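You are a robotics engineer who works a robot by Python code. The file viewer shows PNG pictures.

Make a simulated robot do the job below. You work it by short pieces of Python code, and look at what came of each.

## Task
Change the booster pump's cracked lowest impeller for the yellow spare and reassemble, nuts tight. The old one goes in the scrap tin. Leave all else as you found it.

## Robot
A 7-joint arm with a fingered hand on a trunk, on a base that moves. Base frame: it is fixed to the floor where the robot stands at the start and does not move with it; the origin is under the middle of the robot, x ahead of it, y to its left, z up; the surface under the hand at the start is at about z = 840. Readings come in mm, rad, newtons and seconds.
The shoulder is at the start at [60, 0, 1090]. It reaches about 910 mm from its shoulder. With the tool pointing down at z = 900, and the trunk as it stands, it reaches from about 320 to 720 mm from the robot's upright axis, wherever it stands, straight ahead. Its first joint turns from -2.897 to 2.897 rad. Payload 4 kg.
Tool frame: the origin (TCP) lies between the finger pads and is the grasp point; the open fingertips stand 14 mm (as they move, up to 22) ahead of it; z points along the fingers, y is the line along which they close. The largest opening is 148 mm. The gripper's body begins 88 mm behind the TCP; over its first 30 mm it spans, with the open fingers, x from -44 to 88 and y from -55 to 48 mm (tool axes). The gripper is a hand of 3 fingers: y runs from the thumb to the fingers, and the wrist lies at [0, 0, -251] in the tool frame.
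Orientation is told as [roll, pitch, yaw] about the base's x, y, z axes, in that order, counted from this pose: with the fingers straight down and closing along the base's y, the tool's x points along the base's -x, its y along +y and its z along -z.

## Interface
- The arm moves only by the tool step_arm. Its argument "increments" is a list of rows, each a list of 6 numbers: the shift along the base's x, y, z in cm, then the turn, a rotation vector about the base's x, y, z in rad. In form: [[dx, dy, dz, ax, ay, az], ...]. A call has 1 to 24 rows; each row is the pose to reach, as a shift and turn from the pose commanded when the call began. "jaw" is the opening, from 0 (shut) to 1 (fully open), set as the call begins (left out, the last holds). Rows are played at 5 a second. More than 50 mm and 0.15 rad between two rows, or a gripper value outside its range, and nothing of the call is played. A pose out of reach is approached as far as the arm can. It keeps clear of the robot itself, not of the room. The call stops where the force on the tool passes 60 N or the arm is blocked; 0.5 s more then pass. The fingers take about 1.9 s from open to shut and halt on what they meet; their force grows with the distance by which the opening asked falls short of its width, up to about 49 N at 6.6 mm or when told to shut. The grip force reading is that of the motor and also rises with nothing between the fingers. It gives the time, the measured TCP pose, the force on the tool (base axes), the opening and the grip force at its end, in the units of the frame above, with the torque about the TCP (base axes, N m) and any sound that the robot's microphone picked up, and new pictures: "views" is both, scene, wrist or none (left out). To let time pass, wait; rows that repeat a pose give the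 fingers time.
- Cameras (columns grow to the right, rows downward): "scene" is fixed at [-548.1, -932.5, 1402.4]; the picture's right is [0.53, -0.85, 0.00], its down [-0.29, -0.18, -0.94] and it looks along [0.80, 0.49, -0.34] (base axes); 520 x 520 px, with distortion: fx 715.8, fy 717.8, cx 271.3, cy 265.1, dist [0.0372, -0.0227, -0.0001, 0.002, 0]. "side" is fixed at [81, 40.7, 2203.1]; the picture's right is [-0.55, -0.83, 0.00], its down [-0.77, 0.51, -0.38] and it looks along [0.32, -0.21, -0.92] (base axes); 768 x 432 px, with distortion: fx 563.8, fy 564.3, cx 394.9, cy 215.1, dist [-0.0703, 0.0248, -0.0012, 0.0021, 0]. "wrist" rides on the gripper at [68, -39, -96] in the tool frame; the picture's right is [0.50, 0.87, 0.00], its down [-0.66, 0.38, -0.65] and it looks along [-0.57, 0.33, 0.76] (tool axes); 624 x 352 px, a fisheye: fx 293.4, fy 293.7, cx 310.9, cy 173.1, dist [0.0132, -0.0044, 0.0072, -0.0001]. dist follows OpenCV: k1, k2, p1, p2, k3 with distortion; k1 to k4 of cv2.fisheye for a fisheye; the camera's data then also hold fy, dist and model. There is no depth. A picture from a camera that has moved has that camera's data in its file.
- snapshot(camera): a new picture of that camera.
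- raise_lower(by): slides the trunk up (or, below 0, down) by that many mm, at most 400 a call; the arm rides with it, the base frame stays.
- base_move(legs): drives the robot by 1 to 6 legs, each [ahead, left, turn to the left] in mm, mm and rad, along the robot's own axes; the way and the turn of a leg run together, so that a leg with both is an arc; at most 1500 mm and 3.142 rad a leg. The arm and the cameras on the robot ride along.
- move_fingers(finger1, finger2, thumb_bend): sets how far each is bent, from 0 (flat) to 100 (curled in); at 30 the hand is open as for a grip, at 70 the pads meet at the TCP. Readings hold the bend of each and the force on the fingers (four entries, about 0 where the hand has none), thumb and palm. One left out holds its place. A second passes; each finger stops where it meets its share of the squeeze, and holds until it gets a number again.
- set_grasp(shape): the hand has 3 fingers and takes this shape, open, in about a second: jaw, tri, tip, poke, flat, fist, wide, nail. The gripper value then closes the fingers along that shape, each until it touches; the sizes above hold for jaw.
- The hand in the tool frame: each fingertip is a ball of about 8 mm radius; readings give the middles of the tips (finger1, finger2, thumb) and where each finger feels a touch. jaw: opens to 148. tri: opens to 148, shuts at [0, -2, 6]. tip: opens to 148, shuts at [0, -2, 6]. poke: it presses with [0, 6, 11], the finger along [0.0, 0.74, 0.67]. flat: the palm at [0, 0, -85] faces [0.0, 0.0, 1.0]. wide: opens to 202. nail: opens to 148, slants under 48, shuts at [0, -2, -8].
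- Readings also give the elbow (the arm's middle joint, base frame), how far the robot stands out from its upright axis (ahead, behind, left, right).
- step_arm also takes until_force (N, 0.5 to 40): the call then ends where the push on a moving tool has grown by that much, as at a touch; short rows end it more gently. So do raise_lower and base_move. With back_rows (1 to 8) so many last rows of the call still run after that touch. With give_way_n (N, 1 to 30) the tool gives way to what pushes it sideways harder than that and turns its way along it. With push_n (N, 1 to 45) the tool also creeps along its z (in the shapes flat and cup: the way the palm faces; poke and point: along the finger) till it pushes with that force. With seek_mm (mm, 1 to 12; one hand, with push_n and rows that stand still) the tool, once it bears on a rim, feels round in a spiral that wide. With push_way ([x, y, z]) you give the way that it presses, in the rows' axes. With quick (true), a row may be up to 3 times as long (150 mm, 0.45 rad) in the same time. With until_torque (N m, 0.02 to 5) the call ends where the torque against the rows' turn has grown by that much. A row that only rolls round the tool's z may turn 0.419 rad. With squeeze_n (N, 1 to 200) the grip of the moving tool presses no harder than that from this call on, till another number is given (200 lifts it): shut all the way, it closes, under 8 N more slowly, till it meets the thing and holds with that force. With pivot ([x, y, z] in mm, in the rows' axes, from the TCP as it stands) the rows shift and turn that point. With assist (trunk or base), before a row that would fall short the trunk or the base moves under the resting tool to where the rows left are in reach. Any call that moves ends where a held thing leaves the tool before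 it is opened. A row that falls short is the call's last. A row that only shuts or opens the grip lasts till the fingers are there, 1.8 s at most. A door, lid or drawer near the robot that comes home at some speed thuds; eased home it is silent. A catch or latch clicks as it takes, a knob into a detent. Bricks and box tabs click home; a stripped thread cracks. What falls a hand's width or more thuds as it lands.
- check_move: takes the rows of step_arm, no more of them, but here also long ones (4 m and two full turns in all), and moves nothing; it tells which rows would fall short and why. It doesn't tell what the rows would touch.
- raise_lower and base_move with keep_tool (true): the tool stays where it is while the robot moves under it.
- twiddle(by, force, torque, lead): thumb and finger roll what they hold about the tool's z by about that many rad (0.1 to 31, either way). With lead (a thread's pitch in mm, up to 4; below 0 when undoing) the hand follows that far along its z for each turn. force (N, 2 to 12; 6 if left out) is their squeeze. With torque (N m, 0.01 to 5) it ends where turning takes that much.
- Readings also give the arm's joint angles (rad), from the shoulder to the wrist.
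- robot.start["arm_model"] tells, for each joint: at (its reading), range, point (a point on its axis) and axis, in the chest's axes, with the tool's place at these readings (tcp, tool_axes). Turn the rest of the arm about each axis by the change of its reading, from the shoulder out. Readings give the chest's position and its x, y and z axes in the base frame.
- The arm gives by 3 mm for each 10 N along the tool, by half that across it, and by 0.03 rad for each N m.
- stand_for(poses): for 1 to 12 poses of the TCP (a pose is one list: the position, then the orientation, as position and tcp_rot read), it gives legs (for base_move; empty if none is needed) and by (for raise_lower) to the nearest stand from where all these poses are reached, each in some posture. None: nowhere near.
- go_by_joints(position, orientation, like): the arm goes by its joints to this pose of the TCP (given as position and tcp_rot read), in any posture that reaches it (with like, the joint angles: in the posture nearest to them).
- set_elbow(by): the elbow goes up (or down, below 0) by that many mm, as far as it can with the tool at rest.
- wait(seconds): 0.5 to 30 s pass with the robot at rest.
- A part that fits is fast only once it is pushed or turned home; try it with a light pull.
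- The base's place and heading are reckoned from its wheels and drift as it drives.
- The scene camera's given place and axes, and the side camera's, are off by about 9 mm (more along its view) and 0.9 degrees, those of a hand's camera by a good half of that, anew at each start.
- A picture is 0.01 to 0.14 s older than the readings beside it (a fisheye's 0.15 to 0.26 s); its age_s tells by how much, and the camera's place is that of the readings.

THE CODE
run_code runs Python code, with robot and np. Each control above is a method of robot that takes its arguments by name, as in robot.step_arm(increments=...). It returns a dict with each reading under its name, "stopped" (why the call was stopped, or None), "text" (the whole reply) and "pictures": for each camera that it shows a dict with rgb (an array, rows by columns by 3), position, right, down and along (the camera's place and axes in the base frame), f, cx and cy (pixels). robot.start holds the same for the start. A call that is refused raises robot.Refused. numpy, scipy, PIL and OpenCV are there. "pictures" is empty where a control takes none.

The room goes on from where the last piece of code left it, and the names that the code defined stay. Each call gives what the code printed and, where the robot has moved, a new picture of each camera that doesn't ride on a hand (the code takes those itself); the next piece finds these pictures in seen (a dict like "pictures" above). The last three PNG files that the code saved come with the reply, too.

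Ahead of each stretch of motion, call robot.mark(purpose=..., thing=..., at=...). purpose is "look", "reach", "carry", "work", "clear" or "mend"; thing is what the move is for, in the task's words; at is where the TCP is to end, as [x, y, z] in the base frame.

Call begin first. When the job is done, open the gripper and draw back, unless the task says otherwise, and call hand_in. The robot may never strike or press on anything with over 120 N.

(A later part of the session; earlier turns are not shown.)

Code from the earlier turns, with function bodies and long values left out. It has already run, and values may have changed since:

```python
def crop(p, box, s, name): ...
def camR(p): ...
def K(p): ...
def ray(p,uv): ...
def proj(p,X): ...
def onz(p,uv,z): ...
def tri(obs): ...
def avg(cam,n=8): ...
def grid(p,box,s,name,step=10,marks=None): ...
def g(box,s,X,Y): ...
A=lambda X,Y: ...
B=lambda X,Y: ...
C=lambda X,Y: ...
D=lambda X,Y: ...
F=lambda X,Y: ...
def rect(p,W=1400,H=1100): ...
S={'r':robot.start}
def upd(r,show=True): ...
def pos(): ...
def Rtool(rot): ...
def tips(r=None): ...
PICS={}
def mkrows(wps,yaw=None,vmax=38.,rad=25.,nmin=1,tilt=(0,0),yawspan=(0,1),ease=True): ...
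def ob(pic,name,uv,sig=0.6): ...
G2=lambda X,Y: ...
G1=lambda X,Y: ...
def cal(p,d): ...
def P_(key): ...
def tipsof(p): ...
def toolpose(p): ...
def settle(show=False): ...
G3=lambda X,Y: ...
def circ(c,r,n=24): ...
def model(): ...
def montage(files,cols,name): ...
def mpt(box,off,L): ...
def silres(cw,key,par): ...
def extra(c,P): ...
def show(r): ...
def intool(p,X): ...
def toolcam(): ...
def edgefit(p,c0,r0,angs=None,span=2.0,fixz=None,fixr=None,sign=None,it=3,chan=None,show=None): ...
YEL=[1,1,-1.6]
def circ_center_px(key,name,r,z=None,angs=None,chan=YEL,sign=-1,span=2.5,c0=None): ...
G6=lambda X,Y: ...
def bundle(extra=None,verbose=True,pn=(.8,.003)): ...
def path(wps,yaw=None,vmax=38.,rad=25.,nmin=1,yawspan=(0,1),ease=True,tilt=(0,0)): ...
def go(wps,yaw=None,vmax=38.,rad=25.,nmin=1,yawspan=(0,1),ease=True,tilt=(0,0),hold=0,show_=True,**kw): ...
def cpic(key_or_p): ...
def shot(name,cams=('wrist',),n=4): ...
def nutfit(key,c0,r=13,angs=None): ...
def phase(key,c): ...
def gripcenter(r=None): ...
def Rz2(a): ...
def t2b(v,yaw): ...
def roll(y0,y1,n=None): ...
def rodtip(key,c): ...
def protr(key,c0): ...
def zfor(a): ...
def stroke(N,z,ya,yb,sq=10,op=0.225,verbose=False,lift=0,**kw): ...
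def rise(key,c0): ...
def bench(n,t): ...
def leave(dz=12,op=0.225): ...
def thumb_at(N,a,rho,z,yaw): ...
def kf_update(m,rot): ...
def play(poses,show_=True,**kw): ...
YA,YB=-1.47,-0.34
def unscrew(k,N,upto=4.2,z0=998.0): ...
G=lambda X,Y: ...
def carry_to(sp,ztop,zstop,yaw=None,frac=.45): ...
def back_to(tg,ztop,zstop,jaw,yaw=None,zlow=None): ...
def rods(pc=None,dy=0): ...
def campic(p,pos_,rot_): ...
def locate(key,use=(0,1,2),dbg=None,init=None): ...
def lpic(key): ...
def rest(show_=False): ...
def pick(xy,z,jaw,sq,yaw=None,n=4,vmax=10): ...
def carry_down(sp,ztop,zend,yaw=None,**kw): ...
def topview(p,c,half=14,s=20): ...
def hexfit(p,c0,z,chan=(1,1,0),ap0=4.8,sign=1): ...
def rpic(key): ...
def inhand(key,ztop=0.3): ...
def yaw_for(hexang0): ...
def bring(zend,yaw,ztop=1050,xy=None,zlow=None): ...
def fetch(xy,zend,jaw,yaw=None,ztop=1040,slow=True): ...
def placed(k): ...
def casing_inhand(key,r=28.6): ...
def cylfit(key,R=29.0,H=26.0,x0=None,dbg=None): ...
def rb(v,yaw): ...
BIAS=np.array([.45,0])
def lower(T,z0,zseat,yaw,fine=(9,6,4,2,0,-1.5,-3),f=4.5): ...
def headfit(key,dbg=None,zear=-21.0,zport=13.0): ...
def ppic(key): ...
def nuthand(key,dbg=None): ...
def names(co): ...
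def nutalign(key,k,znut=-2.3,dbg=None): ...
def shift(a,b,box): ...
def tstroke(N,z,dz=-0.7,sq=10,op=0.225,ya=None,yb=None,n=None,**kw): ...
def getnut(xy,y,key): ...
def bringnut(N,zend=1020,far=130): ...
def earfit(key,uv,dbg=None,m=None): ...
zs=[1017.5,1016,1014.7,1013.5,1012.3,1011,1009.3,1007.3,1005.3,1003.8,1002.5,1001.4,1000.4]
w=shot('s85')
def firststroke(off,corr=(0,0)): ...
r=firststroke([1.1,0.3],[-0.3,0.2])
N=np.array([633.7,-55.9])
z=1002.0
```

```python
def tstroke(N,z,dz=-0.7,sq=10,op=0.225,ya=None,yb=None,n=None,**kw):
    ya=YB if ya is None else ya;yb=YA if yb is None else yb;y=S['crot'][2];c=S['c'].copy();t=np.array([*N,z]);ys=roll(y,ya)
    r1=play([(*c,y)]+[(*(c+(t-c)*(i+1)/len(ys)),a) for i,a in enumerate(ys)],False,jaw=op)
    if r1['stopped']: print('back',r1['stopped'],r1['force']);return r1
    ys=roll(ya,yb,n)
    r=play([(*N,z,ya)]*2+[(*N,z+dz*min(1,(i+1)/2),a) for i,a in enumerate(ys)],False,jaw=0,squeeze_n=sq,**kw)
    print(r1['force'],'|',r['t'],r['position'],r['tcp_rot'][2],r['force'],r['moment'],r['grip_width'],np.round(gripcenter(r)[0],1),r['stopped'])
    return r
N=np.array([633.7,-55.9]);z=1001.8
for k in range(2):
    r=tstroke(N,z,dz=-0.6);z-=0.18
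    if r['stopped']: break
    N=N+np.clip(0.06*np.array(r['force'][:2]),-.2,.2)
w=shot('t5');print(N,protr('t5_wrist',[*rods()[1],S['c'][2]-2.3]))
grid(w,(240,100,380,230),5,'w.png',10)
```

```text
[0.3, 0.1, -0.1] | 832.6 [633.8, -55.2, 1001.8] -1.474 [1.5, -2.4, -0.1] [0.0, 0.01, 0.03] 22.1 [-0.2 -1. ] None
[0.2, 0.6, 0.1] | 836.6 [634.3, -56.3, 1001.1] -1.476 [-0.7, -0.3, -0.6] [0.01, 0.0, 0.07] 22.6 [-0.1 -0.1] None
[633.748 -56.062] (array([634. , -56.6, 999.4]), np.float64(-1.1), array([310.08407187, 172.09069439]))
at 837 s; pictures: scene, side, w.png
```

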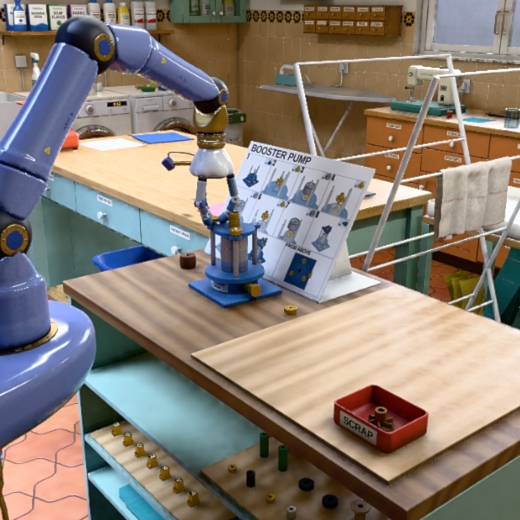

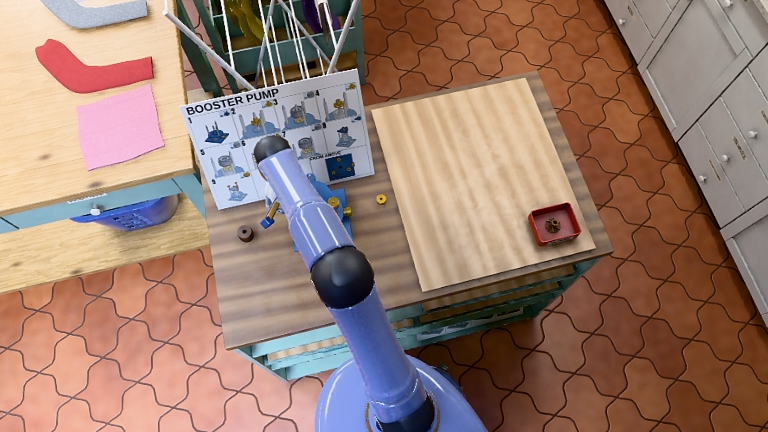

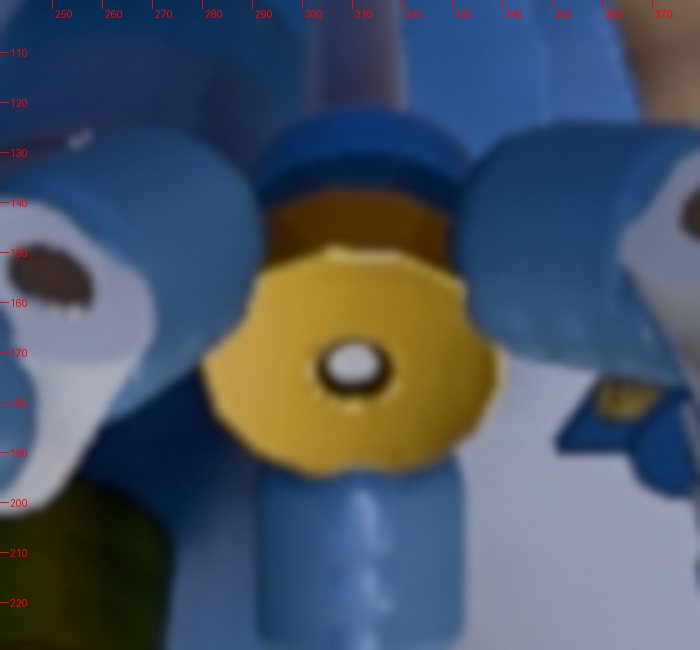

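```python
def rundown(N,z,nfree=16,nmax=25):
    for k in range(nmax):
        r=tstroke(N,z,dz=-0.2,**({} if k<nfree else {'until_torque':0.13}));z=max(998.5,z-0.155)
        if r['stopped'] or abs(r['moment'][2])>0.105: break
        N=N+np.clip(0.04*np.array(r['force'][:2]),-.12,.12)
    print('strokes',k+1,N,z);return N,r
N,r=rundown(N,1001.5)
w=shot('t6');print(S['c'],S['crot'],protr('t6_wrist',[*rods()[1],S['c'][2]-2.3]))
grid(w,(240,100,380,230),5,'w.png',10)
```

```text
[-0.5, 0.3, -0.2] | 840.6 [634.0, -56.1, 1000.7] -1.47 [-0.5, 0.6, 0.1] [0.03, 0.0, 0.01] 21.5 [ 0.2 -0.3] None
[0.5, 0.1, -0.4] | 844.7 [635.1, -56.4, 1000.0] -1.473 [-0.4, -2.1, -0.3] [-0.02, -0.01, 0.03] 22.1 [-0.9 -1.3] None
[-0.4, -0.6, 0.7] | 848.9 [634.1, -56.5, 1000.7] -1.471 [-1.1, -0.2, -0.5] [0.02, -0.01, 0.02] 21.7 [ 0.5 -0.3] None
[0.4, 0.6, 0.0] | 853.3 [632.5, -57.5, 1000.3] -1.473 [-1.6, -0.5, 0.2] [0.01, 0.0, 0.04] 20.0 [0.8 0.1] None
[0.5, -0.8, 0.2] | 857.5 [633.3, -55.6, 999.2] -1.472 [0.2, -0.6, -0.3] [0.0, 0.01, 0.03] 20.0 [-0.   1.3] None
[0.3, -1.4, -0.6] | 862.0 [632.6, -56.2, 1000.2] -1.476 [-0.1, 2.7, -0.7] [0.0, 0.02, 0.05] 20.2 [0.1 1. ] None
[0.6, -0.2, -0.3] | 865.9 [631.9, -55.9, 999.9] -1.475 [-1.0, -3.6, 0.1] [0.01, 0.02, 0.04] 19.2 [ 0.7 -0.1] None
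[-0.4, -0.1, 0.0] | 870.2 [634.0, -56.4, 1000.1] -1.476 [0.7, -1.8, 0.4] [0.01, 0.01, -0.01] 19.2 [-0.1 -1. ] None
[0.5, -0.1, 0.0] | 874.4 [633.8, -57.1, 999.0] -1.474 [-1.9, -3.4, -0.1] [-0.06, 0.02, 0.0] 19.6 [-0.1 -0.3] None
[0.0, -0.5, -0.1] | 878.6 [634.1, -56.0, 1000.6] -1.475 [1.1, -1.7, 0.3] [0.01, -0.03, 0.03] 21.0 [-0.1 -0.1] None
[-0.1, 0.4, 0.6] | 882.8 [633.9, -56.1, 999.9] -1.471 [0.5, 3.6, -0.1] [0.01, 0.02, 0.05] 20.1 [0.2 0.3] None
[-0.3, 0.8, 0.0] | 887.4 [633.7, -57.1, 998.0] -1.476 [-2.8, -0.8, 0.1] [0.02, 0.02, 0.04] 21.8 [ 0.9 -0. ] None
[0.3, -0.4, 0.7] | 891.6 [633.7, -56.9, 1000.2] -1.472 [0.1, 0.0, 0.8] [0.02, 0.03, 0.05] 20.8 [0.6 0.9] None
[0.6, 0.6, 1.0] | 895.5 [633.4, -55.6, 999.5] -1.478 [-2.2, -1.4, 0.7] [0.01, 0.01, 0.06] 19.0 [-0.4  0.4] None
[-0.5, -0.4, -0.4] | 899.5 [632.4, -55.6, 998.5] -1.473 [-1.1, -0.5, 0.2] [0.04, 0.0, 0.02] 21.1 [1. 1.] None
[-0.3, 0.4, 0.3] | 903.7 [632.4, -56.1, 999.1] -1.477 [1.8, 2.5, 1.9] [0.0, 0.0, 0.02] 19.7 [0.6 1.2] None
[-1.1, 0.0, -0.5] | 907.9 [634.2, -56.6, 998.4] -1.477 [-2.5, -2.1, -0.2] [0.02, 0.02, 0.02] 21.0 [ 0.5 -0.6] None
[0.2, 0.7, 1.5] | 912.0 [634.9, -57.9, 997.1] -1.474 [0.5, -1.1, 0.4] [-0.03, 0.01, 0.05] 21.6 [-0.   0.7] None
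[-0.6, 0.6, 0.9] | 916.4 [633.6, -55.2, 997.7] -1.471 [-0.4, 0.3, 0.0] [0.0, 0.01, 0.02] 21.1 [-0.3 -0.1] None
[-0.2, 0.4, 0.3] | 920.4 [633.6, -54.8, 997.2] -1.473 [-2.1, -1.5, 0.3] [-0.02, 0.04, 0.02] 21.1 [ 0.1 -0. ] None
[0.1, -0.9, -0.1] | 924.9 [634.2, -56.5, 999.2] -1.472 [1.0, -0.9, -0.2] [-0.01, 0.01, 0.1] 21.6 [ 0.7 -0.2] None
[0.3, -0.6, 0.6] | 929.0 [632.9, -54.7, 997.7] -1.47 [2.0, 2.3, 0.0] [-0.02, -0.01, 0.1] 22.0 [ 0.  -0.2] None
[-0.3, 0.2, 1.0] | 933.2 [634.7, -55.8, 998.9] -1.473 [-0.3, 2.2, -1.1] [0.03, -0.03, 0.13] 23.1 [-0.3 -0.5] None
strokes 23 [633.356 -56.454] 998.5
[633.356 -56.454 998.3  ] [ 0.    0.   -1.47] (array([633.1, -57.7, 996.2]), np.float64(2.35), array([308.50516358, 177.13615334]))
at 933 s; pictures: scene, side, w.png
```

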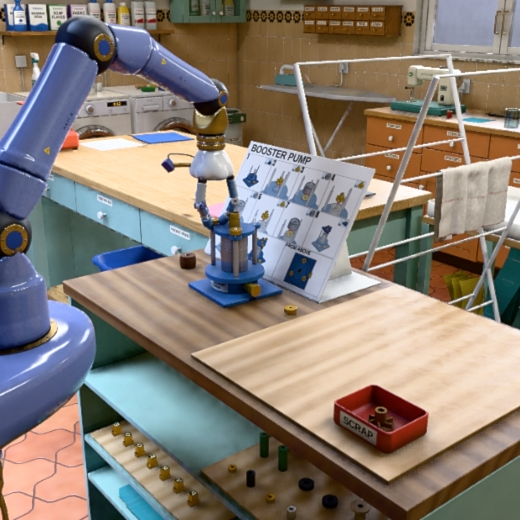

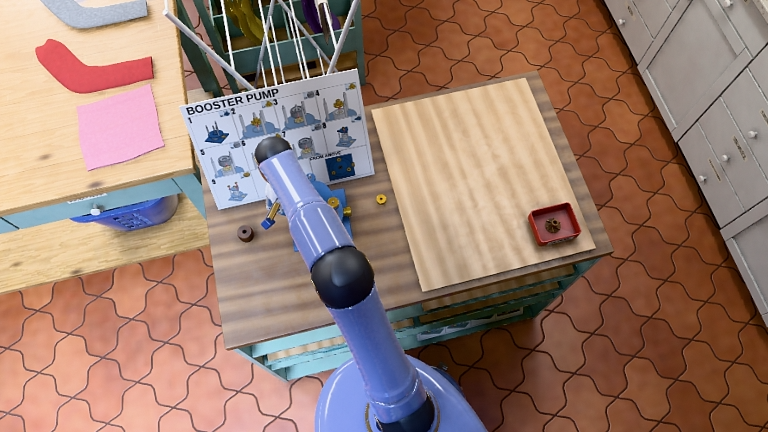

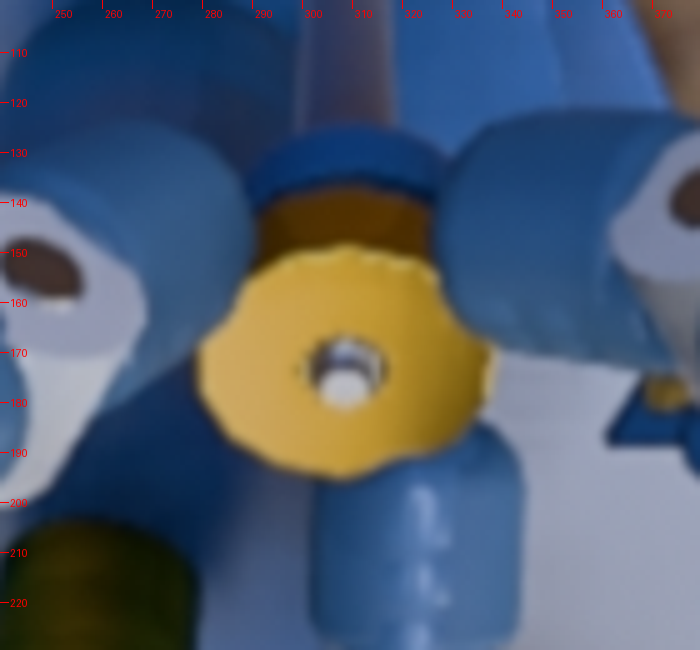

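```python
NLc=N.copy()
def fetch2(xy,zend,jaw,yaw,ztop=1042,far=130):
    c=S['c'].copy();xy=np.array(xy);d=xy-c[:2];L=np.linalg.norm(d)
    q=path([[*c[:2],ztop],[*(c[:2]+d*min(.85,far/L)),ztop],[*xy,min(ztop,zend+85)],[*xy,zend+9]],yaw=yaw,rad=[14,35,40],yawspan=(.36,.85))
    return play([(*c,S['crot'][2])]+q+[(*xy,zend+3.5,yaw),(*xy,zend,yaw)],jaw=jaw)
def getnut(xy,y,key):
    robot.mark(purpose='reach',thing='nut',at=[*xy,856])
    r=fetch2(xy,876,0.235,y,ztop=1042,far=160)
    if r['stopped']: return r
    rest();w=shot(key+'a');w['m']=(0.6*w['c']+w['tcp']+np.array(S['r']['position']))/2.6
    p=rpic(key+'a_wrist');c,rr,e,U=edgefit(p,[*xy,853.5],12.6,fixz=853.5,span=3,chan=YEL,sign=-1);print(np.round(c,2),rr,e,w['m'],S['c'])
    if np.linalg.norm(c[:2]-xy)>4 or e>.3: print('check');return None
    r=go([[*c[:2],855.8]],yaw=y,vmax=7,nmin=5,until_force=5)
    if r['stopped'] is None:
        r=play([(*c[:2],855.8,y)]*4,jaw=0,squeeze_n=10);print(r['finger forces'],gripcenter(r))
    shot(key+'b');print(nuthand(key+'b_wrist','w.png'));return r
r=getnut(np.array([598.5,-272.3]),-1.35,'n3')
s=shot('s86',('scene',));grid(s,(195,185,325,345),5,'a.png',10)
print(shift('s82_scene','s86_scene',(188,262,250,307)))
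```

```text
t 937.4 pos [598.6, -269.2, 875.2] rot [0.001, 0.001, -1.353] F [-0.3, 0.0, -0.3] M [0.01, 0.0, 0.0] w 33.7 gf 0.1 stop None
[ 599.86 -270.85  853.5 ] 12.63401020772118 0.07407106574650069 [ 598.42664372 -269.768266    875.72241181] [ 598.50670781 -272.09205781  875.94919781]
t 939.2 pos [600.0, -270.4, 855.6] rot [0.001, 0.001, -1.353] F [0.8, 0.3, -1.2] M [0.02, 0.05, 0.03] w 33.7 gf 0.2 stop None
t 941.0 pos [599.9, -270.4, 855.3] rot [0.001, 0.001, -1.353] F [0.4, 0.1, 0.3] M [-0.02, -0.01, 0.02] w 19.8 gf 10.5 stop None
[8.3, 9.1, 0.1, 0.1, 10.1, 0.1] (array([0.03690725, 0.51984422]), np.float64(18.020582263373683))
(array([-0.3 ,  0.82, -2.31]), 0.14, array([-0.18,  0.93]), np.float64(3.24))
(array([-0.16, -0.2 ], dtype=float32), 0.981)
at 941 s; pictures: scene, side, w.png, a.png
```

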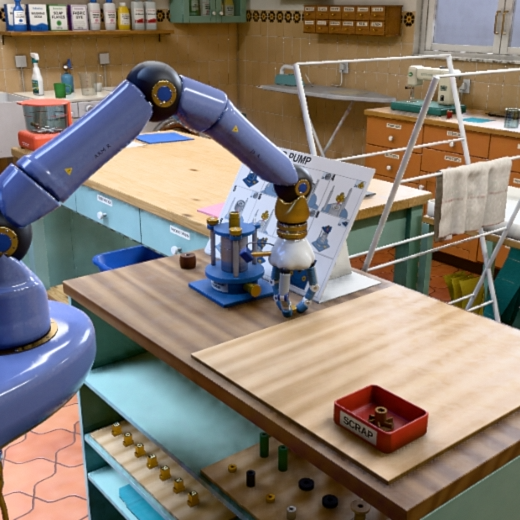

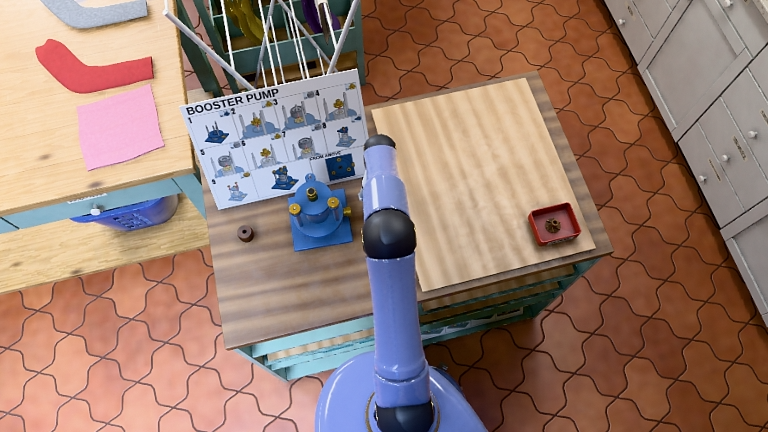

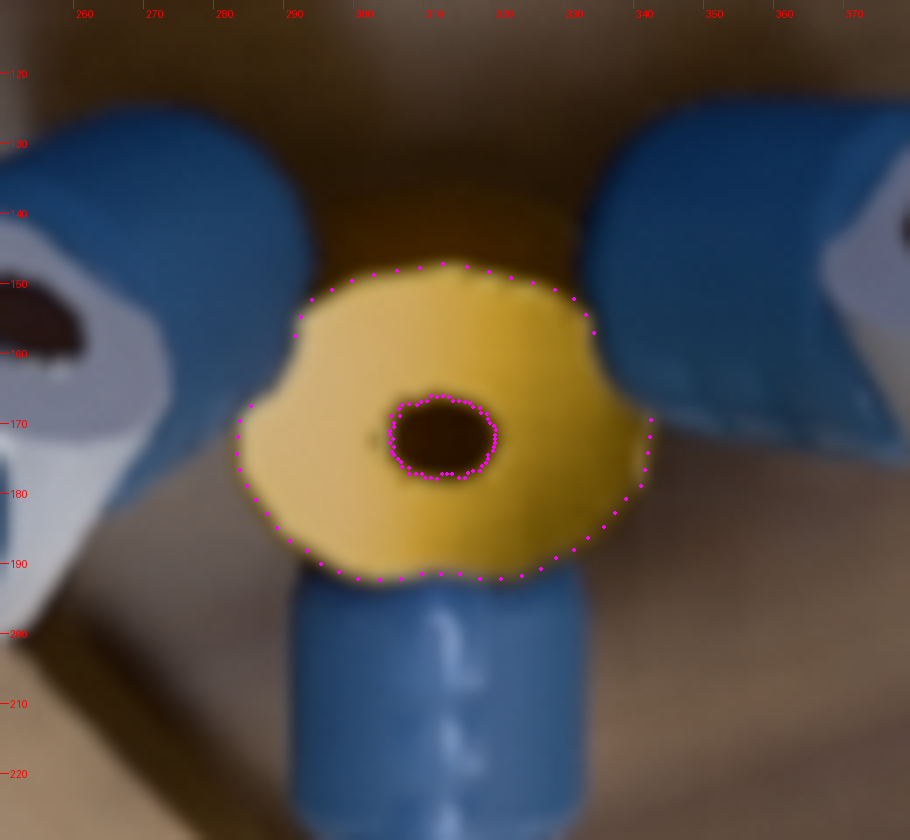

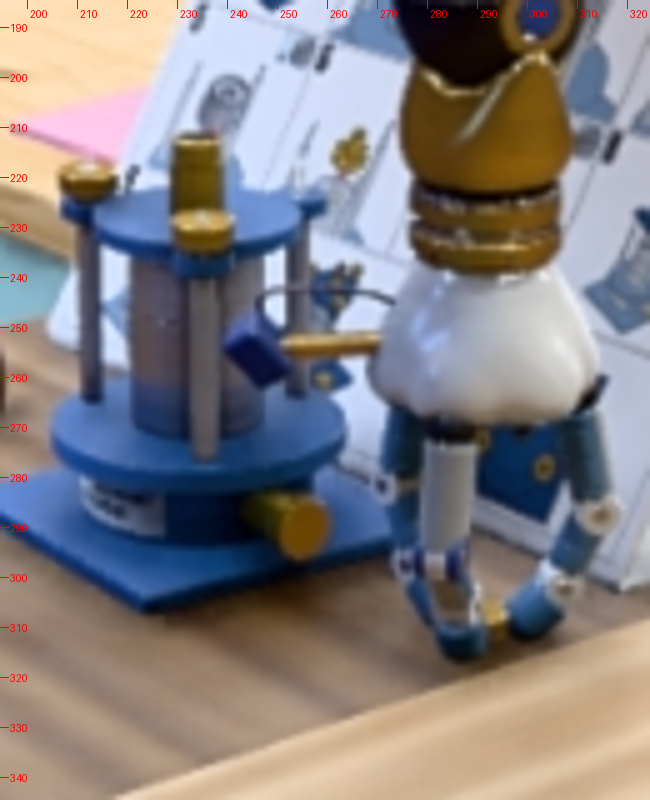

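```python
N=rods()[2]-rb([-0.5,0.7],YB)-BIAS+[0.2,-0.4];print(N)
robot.mark(purpose='carry',thing='nut',at=[*N,1002])
r=bringnut(N,1019,far=100)
rest(True)
w,s=shot('s87',('wrist','scene'))
w['m']=(0.6*w['c']+w['tcp']+np.array(S['r']['position']))/2.6
grid(w,(260,90,360,200),6,'a.png',10);grid(PICS['s25_wrist'],(260,90,360,200),6,'b.png',10);montage(['a.png','b.png'],2,'m.png')
grid(s,(195,185,285,305),6,'a.png',10)
print(w['m'],S['c'],nuthand('s87_wrist'),gripcenter())
```

```text
[ 687.88315559 -128.1780142 ]
t 944.9 pos [687.4, -128.0, 1018.6] rot [0.001, 0.002, -0.341] F [-1.1, 0.1, -1.0] M [0.01, -0.03, 0.01] w 20.2 gf 9.4 stop None
t 945.4 pos [687.4, -128.0, 1018.7] rot [0.001, 0.002, -0.341] F [0.0, 0.4, 0.4] M [0.01, 0.0, 0.02] w 20.2 gf 10.5 stop None
[ 687.44696681 -127.86880606 1018.9135641 ] [ 687.85242505 -128.16669182 1018.97756239] (array([ 1.1 ,  1.24, -3.82]), 0.29, array([1.56, 0.75]), np.float64(3.23)) (array([ 1.14956052, -0.01939298]), np.float64(17.717938761844696))
at 945 s; pictures: scene, side, m.png, a.png
```

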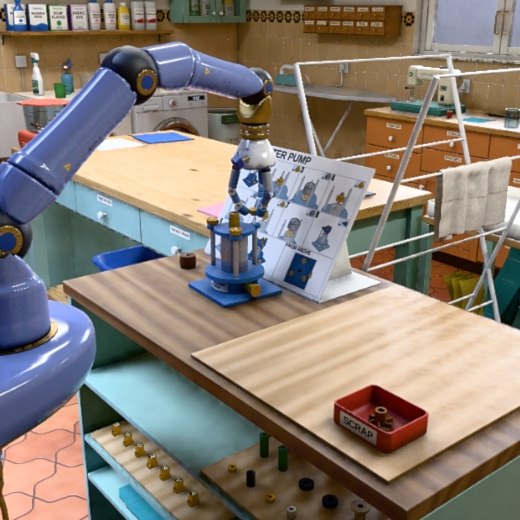

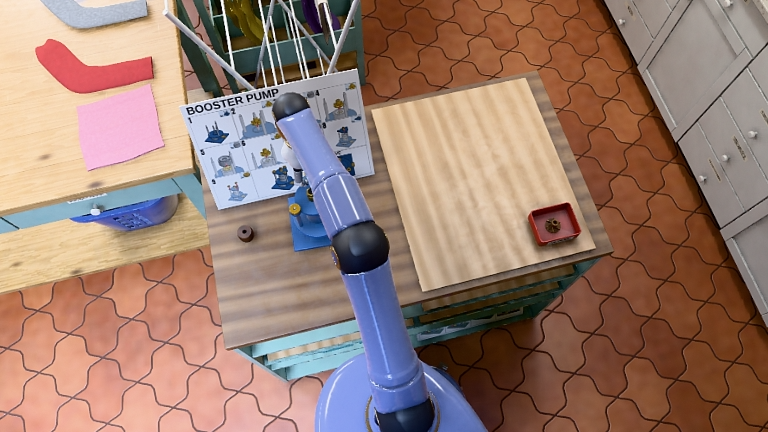

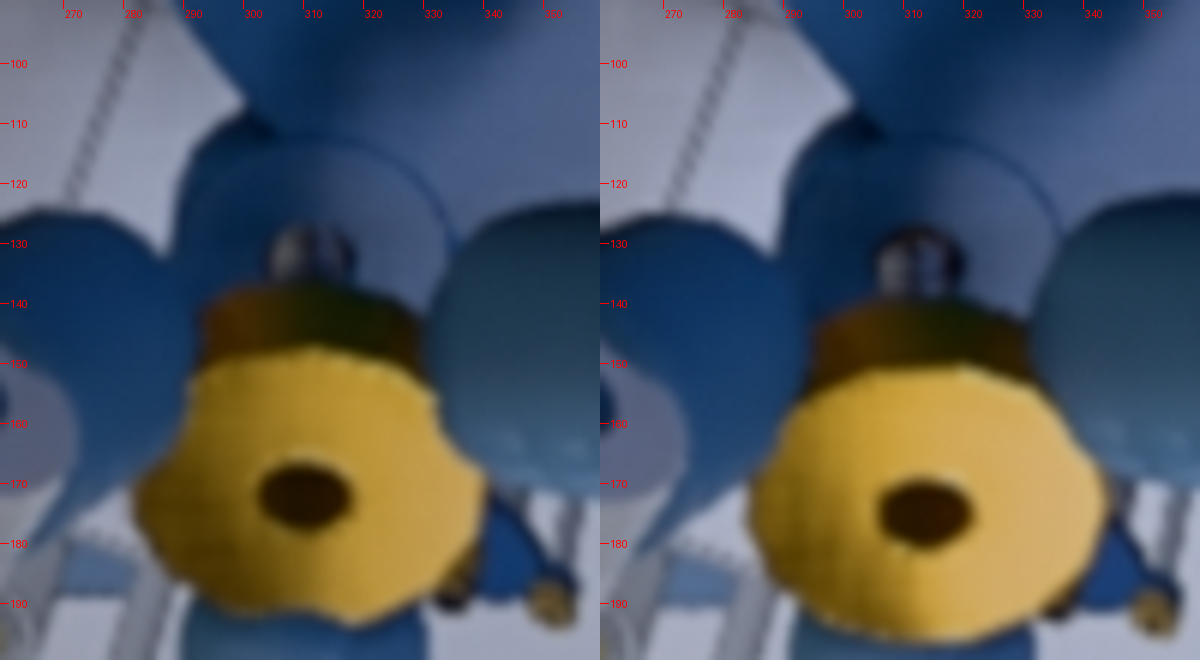

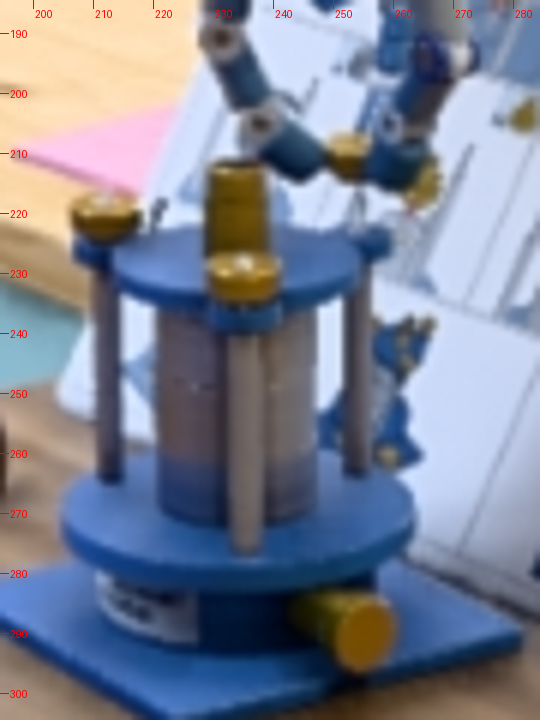

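```python
for key,uv,zn in (('s87_wrist',(311.3,133),-1.8),('s25_wrist',(312.6,133),-1.2)):
    P=PICS[key]
    if 'm' not in P: P['m']=(P['c']+P['tcp'])/2
    q=campic(P,[0,0,0],[0,0,0])
    c=edgefit(q,[0,0,zn],12.8,fixz=zn,chan=YEL,sign=-1,span=2.5);b=edgefit(q,c[0],3.0,fixz=zn,chan=[1,1,0],sign=1,span=1.2)
    print(key,np.round(P['m'],2),earfit(key,uv),'nut',np.round(P['m'][:2]+rb(b[0],YB),2),round(c[1],2),np.round(b[0],2))
```

```text
s87_wrist [ 687.45 -127.87 1018.91] (array([ 690.13, -127.35]), array([ 690.09, -127.03])) nut [ 687.47 -128.  ] 12.53 [ 0.06 -0.12 -1.8 ]
s25_wrist [ 687.72 -127.   1018.87] (array([ 690.17, -125.87]), array([ 690.17, -125.29])) nut [ 688.52 -125.54] 12.73 [ 0.27  1.64 -1.2 ]
at 945 s; pictures: none, as the robot has not moved
```

```python
N=S['c'][:2]+[0.8,0.9]
zs=[1017.6,1016.2,1014.9,1013.7,1012.5,1011.2,1009.5,1007.5,1005.5,1004,1002.7,1001.6,1000.6]
r=play([(*N,z,YB) for z in zs],until_force=6)
w=shot('s88')
print(nuthand('s88_wrist'),gripcenter(),S['c'],w['tcp'],protr('s88_wrist',[*rods()[2],S['c'][2]-1.6]))
grid(w,(240,100,380,230),5,'w.png',10)
```

```text
t 948.1 pos [687.9, -127.4, 1001.3] rot [-0.001, 0.001, -0.341] F [-1.1, -1.2, 2.0] M [0.03, 0.03, 0.03] w 19.6 gf 10.2 stop None
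(array([ 1.17,  1.44, -4.73]), 0.32, array([1.4 , 0.95]), np.float64(3.46)) (array([ 1.14956052, -0.01939298]), np.float64(17.717938761844696)) [ 688.65242505 -127.26669182 1000.6       ] [ 688.18650531 -125.67977624 1002.82908827] (array([ 690.5, -126.3,  995.6]), np.float64(-1.4), array([310.925     , 168.98664568]))
at 948 s; pictures: scene, side, w.png
```

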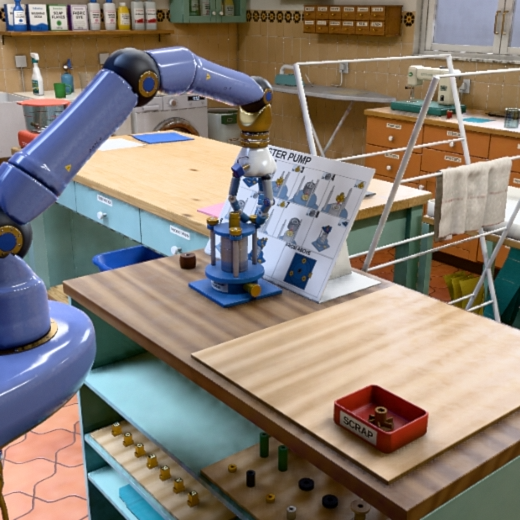

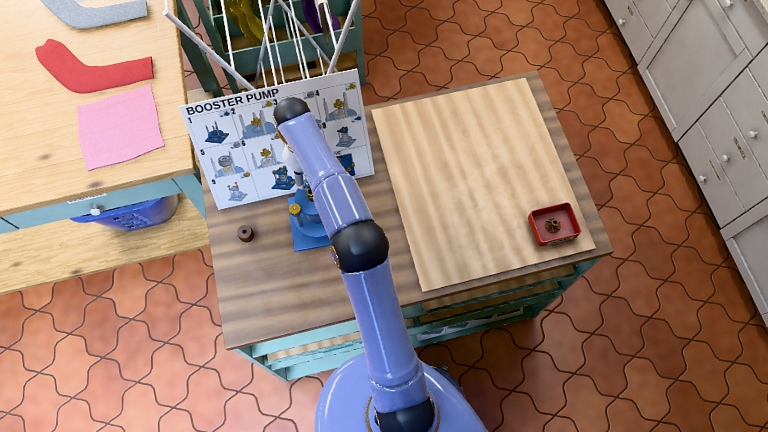

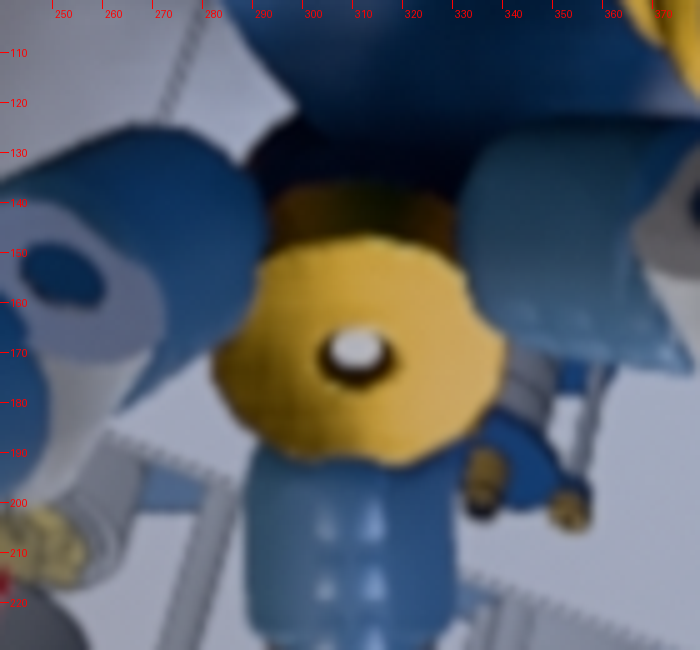

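```python
robot.mark(purpose='work',thing='nut',at=[687.9,-127.6,998.3])
r=firststroke([-0.6,-0.2],[-0.3,-0.3])
N=np.array([687.8,-127.6]);z=1001.8
if r['stopped'] is None:
    for k in range(2):
        r=tstroke(N,z,dz=-0.6);z-=0.18
        if r['stopped']: break
        N=N+np.clip(0.06*np.array(r['force'][:2]),-.2,.2)
w=shot('t7');print(N,protr('t7_wrist',[*rods()[2],S['c'][2]-2.3]))
grid(w,(240,100,380,230),5,'w.png',10)
```

```text
t 949.5 pos [687.8, -128.2, 1002.9] rot [0.003, 0.001, -1.472] F [-0.2, -0.4, 2.5] M [-0.03, -0.01, 0.06] w 19.5 gf 10.2 stop None
[-0.2, -0.6, 0.8] | 953.4 [687.9, -127.5, 1001.4] -1.475 [-0.2, -0.2, 0.9] [-0.02, 0.01, 0.05] 22.5 [-0.1 -0. ] None
[0.0, -0.9, 0.3] | 957.4 [687.1, -127.0, 1000.2] -1.47 [-0.4, 0.0, 0.7] [-0.03, -0.01, 0.01] 21.8 [0.4 0.1] None
[ 687.764 -127.612] (array([ 689. , -128.3,  999.7]), np.float64(-0.95), array([312.14698144, 174.02088117]))
at 957 s; pictures: scene, side, w.png
```

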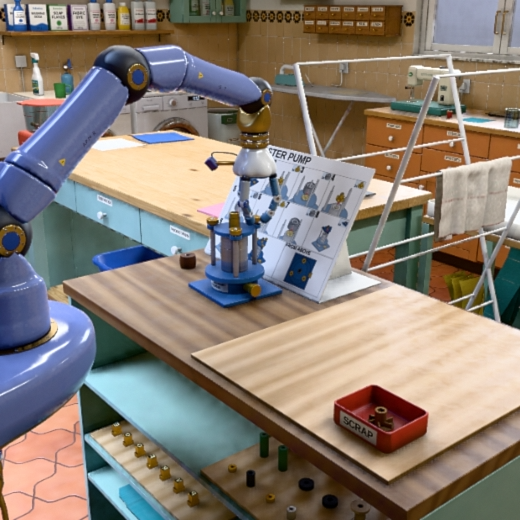

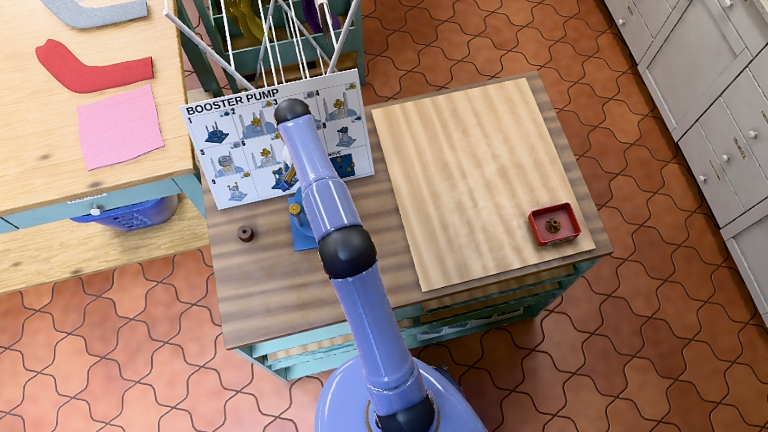

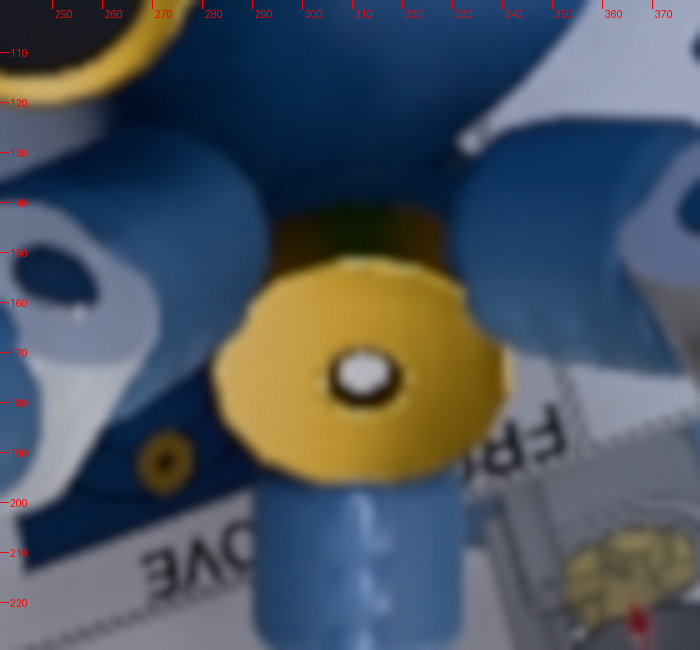

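```python
def rundown(N,z,nfree=17,nmax=24):
    for k in range(nmax):
        r=tstroke(N,z,dz=-0.2,**({} if k<nfree else {'until_torque':0.13}));z=max(998.5,z-0.155)
        if r['stopped'] or abs(r['moment'][2])>(0.11 if k<nfree else 0.085): break
        N=N+np.clip(0.04*np.array(r['force'][:2]),-.12,.12)
    print('strokes',k+1,N,z);return N,r
N,r=rundown(N,1001.5)
w=shot('t8');print(S['c'],S['crot'],protr('t8_wrist',[*rods()[2],S['c'][2]-2.3]))
grid(w,(240,100,380,230),5,'w.png',10)
```

```text
[0.5, -0.2, -0.1] | 961.3 [688.3, -127.0, 1000.4] -1.47 [1.8, -0.7, 0.6] [-0.02, -0.02, 0.04] 20.7 [0.4 1. ] None
[0.4, 0.7, -0.8] | 965.3 [687.0, -126.4, 999.7] -1.473 [1.0, 1.3, 0.1] [0.0, 0.03, -0.02] 22.4 [-1.2 -0.5] None
[0.1, -0.2, 0.3] | 969.3 [687.6, -127.8, 1001.6] -1.475 [2.5, 1.3, 0.2] [0.01, -0.01, 0.02] 23.7 [-0.2 -0.4] None
[-0.1, -0.9, -0.1] | 973.1 [688.6, -128.0, 1001.1] -1.473 [-0.4, -0.7, -0.1] [0.0, 0.02, 0.05] 20.1 [0.6 1.2] None
[0.9, 0.5, 0.3] | 977.5 [687.4, -127.6, 998.9] -1.47 [-1.1, -0.1, 0.2] [0.01, 0.02, 0.02] 21.7 [ 0.2 -0.6] None
[0.4, 0.9, 0.4] | 981.5 [689.5, -127.0, 1000.8] -1.478 [2.6, 2.0, -0.5] [0.02, -0.02, 0.0] 21.4 [-0.3 -0.2] None
[0.1, -0.3, 0.6] | 985.4 [688.1, -128.0, 1000.9] -1.473 [0.3, 0.3, 0.2] [0.03, 0.0, 0.04] 21.6 [0.2 0.2] None
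[-0.6, -0.6, -0.3] | 989.4 [688.5, -128.6, 998.4] -1.471 [-0.1, -0.5, 0.9] [-0.02, 0.01, -0.01] 21.6 [ 0.2 -0. ] None
[0.3, -0.5, 0.1] | 993.6 [688.5, -128.3, 1000.0] -1.476 [1.2, -3.0, -0.1] [-0.01, 0.04, 0.02] 20.8 [ 0.4 -0.1] None
[0.0, 0.1, -0.4] | 998.0 [686.9, -128.3, 999.3] -1.481 [-2.2, -2.5, -0.1] [-0.04, 0.03, 0.02] 20.2 [0.7 0.8] None
[-0.6, -0.3, -0.5] | 1002.3 [688.3, -127.4, 999.3] -1.479 [0.3, -2.1, -0.2] [-0.08, 0.02, -0.01] 21.1 [-0.9  0.3] None
[0.5, -0.2, -1.0] | 1006.3 [688.4, -127.7, 998.9] -1.474 [-0.2, -0.7, 0.8] [-0.01, -0.02, 0.04] 23.3 [0.3 0.1] None
[0.8, 0.5, 0.2] | 1010.3 [686.9, -128.1, 998.1] -1.478 [0.8, -1.7, -0.5] [-0.01, 0.01, 0.03] 21.1 [0.3 0.1] None
[-0.4, -0.2, 0.8] | 1014.3 [688.1, -127.5, 1000.4] -1.476 [-1.1, 0.5, -0.2] [-0.02, -0.01, 0.03] 21.1 [ 0.9 -0.4] None
[0.0, 0.8, -0.2] | 1018.3 [688.6, -126.6, 997.6] -1.471 [-1.9, -1.4, -0.5] [-0.03, 0.03, 0.04] 19.5 [-0.8 -0.5] None
[0.5, 0.3, 0.0] | 1022.3 [688.6, -127.4, 998.2] -1.476 [-0.2, -1.8, -0.1] [0.01, 0.0, -0.01] 20.1 [-0.5  0.9] None
[0.2, -0.1, 0.6] | 1026.5 [687.5, -128.3, 998.5] -1.472 [-1.1, 0.4, 0.6] [-0.03, 0.04, 0.04] 19.2 [-0.   0.3] None
[-0.8, -0.3, 0.8] | 1030.5 [686.9, -128.3, 999.2] -1.473 [-1.0, -0.6, -0.8] [0.01, 0.04, 0.03] 20.4 [ 0.4 -0.4] None
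[0.1, 0.6, 0.5] | 1034.7 [687.9, -128.7, 998.2] -1.476 [-1.3, -0.4, 1.4] [-0.02, 0.06, 0.05] 21.1 [0.2 0.4] None
[0.1, -0.6, -0.5] | 1038.7 [687.6, -127.0, 998.0] -1.472 [-0.7, 2.3, 1.7] [0.01, 0.05, 0.04] 19.1 [-0.3  0.5] None
[-0.5, 0.7, -0.2] | 1042.7 [687.5, -128.2, 997.3] -1.474 [-1.0, -2.7, 0.7] [0.0, 0.02, 0.1] 19.9 [-0.   0.2] None
strokes 21 [ 687.732 -127.936] 998.5
[ 687.732 -127.936  998.3  ] [ 0.    0.   -1.47] (array([ 688.5, -128.2,  995.9]), np.float64(2.5), array([312.3110871 , 176.60517786]))
at 1043 s; pictures: scene, side, w.png
```

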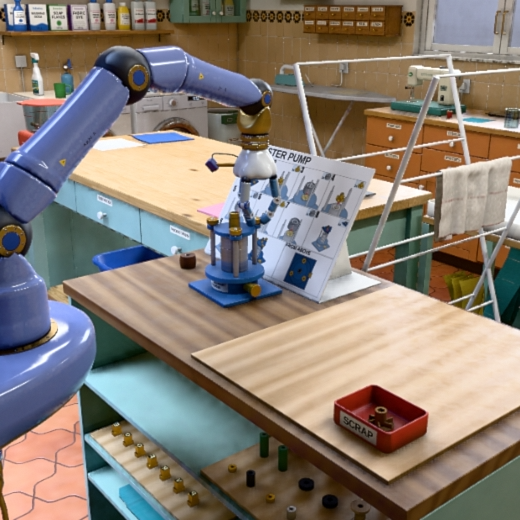

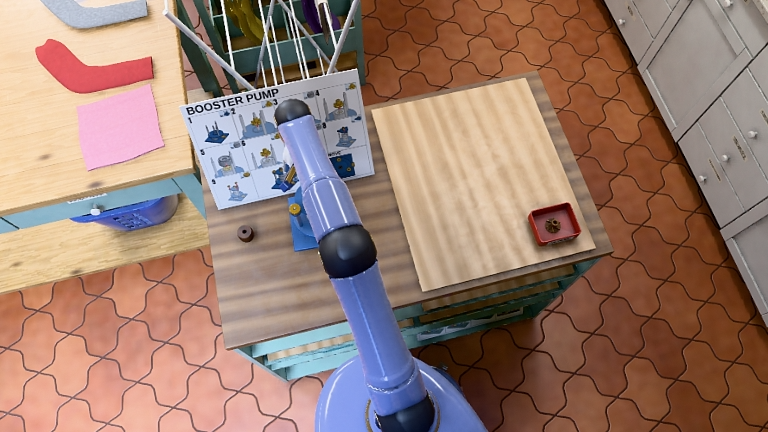

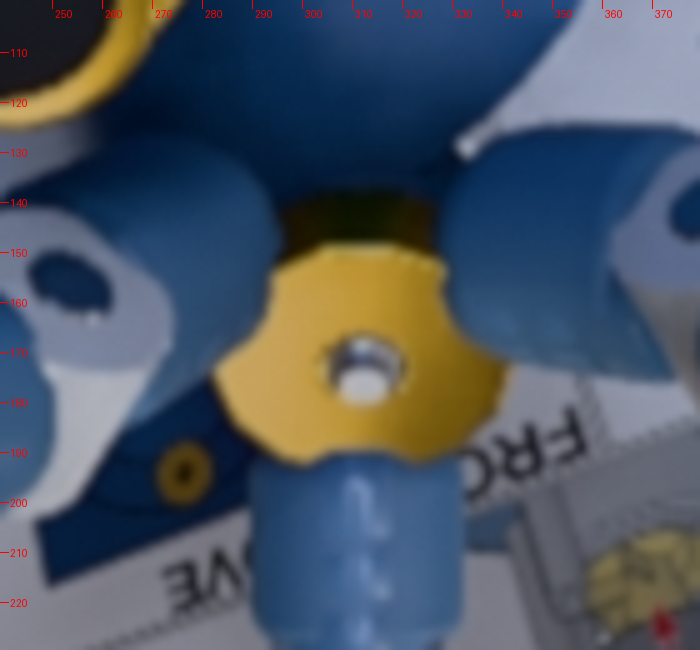

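```python
NBc=N.copy()
def facet(key,k):
    P=PICS[key];q=campic(P,[0,0,0],[0,0,0]);zn=-2.3
    c,rr,e,U=edgefit(q,[0,0,zn],12.7,fixz=zn,chan=YEL,sign=-1,span=2.0,angs=np.arange(0,360,2))
    X=onz(q,U,zn)[:,:2]-c[:2];rad=np.linalg.norm(X,axis=1);a=np.arctan2(X[:,1],X[:,0]);ok=abs(rad-rr)<.6
    A=np.c_[np.ones(ok.sum()),np.cos(a[ok]),np.sin(a[ok]),np.cos(2*a[ok]),np.sin(2*a[ok]),np.cos(12*a[ok]),np.sin(12*a[ok])]
    x=np.linalg.lstsq(A,rad[ok],rcond=None)[0]
    return round((np.degrees(np.arctan2(x[6],x[5]))/12+np.degrees(P['rot'][2]))%30,1),round(np.hypot(x[5],x[6]),2)
print(facet('t8_wrist',2),facet('t6_wrist',1),facet('t4_wrist',0))
def tighten(N,z=998.5,sq=30,tq=0.3,step=0.1,n=10,back=True):
    if back:
        y=S['crot'][2];c=S['c'].copy();t=np.array([*N,z]);ys=roll(y,YB,max(2,int(np.ceil(abs(y-YB)/.4))))
        r1=play([(*c,y)]+[(*(c+(t-c)*(i+1)/len(ys)),a) for i,a in enumerate(ys)],False,jaw=0.225)
    r=play([(*N,z,YB)]*3+[(*N,z,YB-step*(i+1)) for i in range(n)],jaw=0,squeeze_n=sq,until_torque=tq)
    show(r);return r
robot.mark(purpose='work',thing='nut',at=[*N,998.5])
r=tighten(NBc)
w,s=shot('t9',('wrist','scene'));print(S['c'],S['crot'],protr('t9_wrist',[*rods()[2],S['c'][2]-2.3]),facet('t9_wrist',2),shift('s87_scene','t9_scene',(188,262,284,307)))
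grid(w,(240,100,380,230),5,'w.png',10)
```

```text
(np.float64(16.2), np.float64(0.06)) (np.float64(3.7), np.float64(0.07)) (np.float64(11.1), np.float64(0.09))
t 1049.2 pos [688.6, -128.2, 998.7] rot [-0.002, 0.0, -1.224] F [0.9, -0.4, 0.4] M [0.06, 0.05, 0.27] w 22.7 gf 29.9 stop stopped in row 13: the torque grew by the amount asked; the commanded pose is now the measured one
STOP: stopped in row 13: the torque grew by the amount asked; the commanded pose is now the measured one
{'fingertips': [[13.6, 9.3, 5.2], [-13.3, 8.8, 5.1], [-0.3, -17.9, 4.8]], 'bend': [66.0, 67.0, 64.0], 'finger forces': [24.9, 27.5, 0.1, 0.0, 33.0, 0.0]}
['touch: [[10.5, 6.1, 5.0], [-10.7, 5.9, 5.6], [1.1, -12.1, 5.3]]', "joints allow a turn about the tool's z of: [3.84, -2.793]", 'stopped in row 13: the torque grew by the amount asked; the commanded pose is now the measured one']
[ 688.166 -128.068  998.6  ] [-1.000e-03  0.000e+00 -1.224e+00] (array([ 687.1, -127.5,  997.4]), np.float64(2.4), array([309.85010832, 175.06089688])) (np.float64(9.4), np.float64(0.05)) (array([-0.,  0.], dtype=float32), 1.0)
at 1049 s; pictures: scene, side, w.png
```

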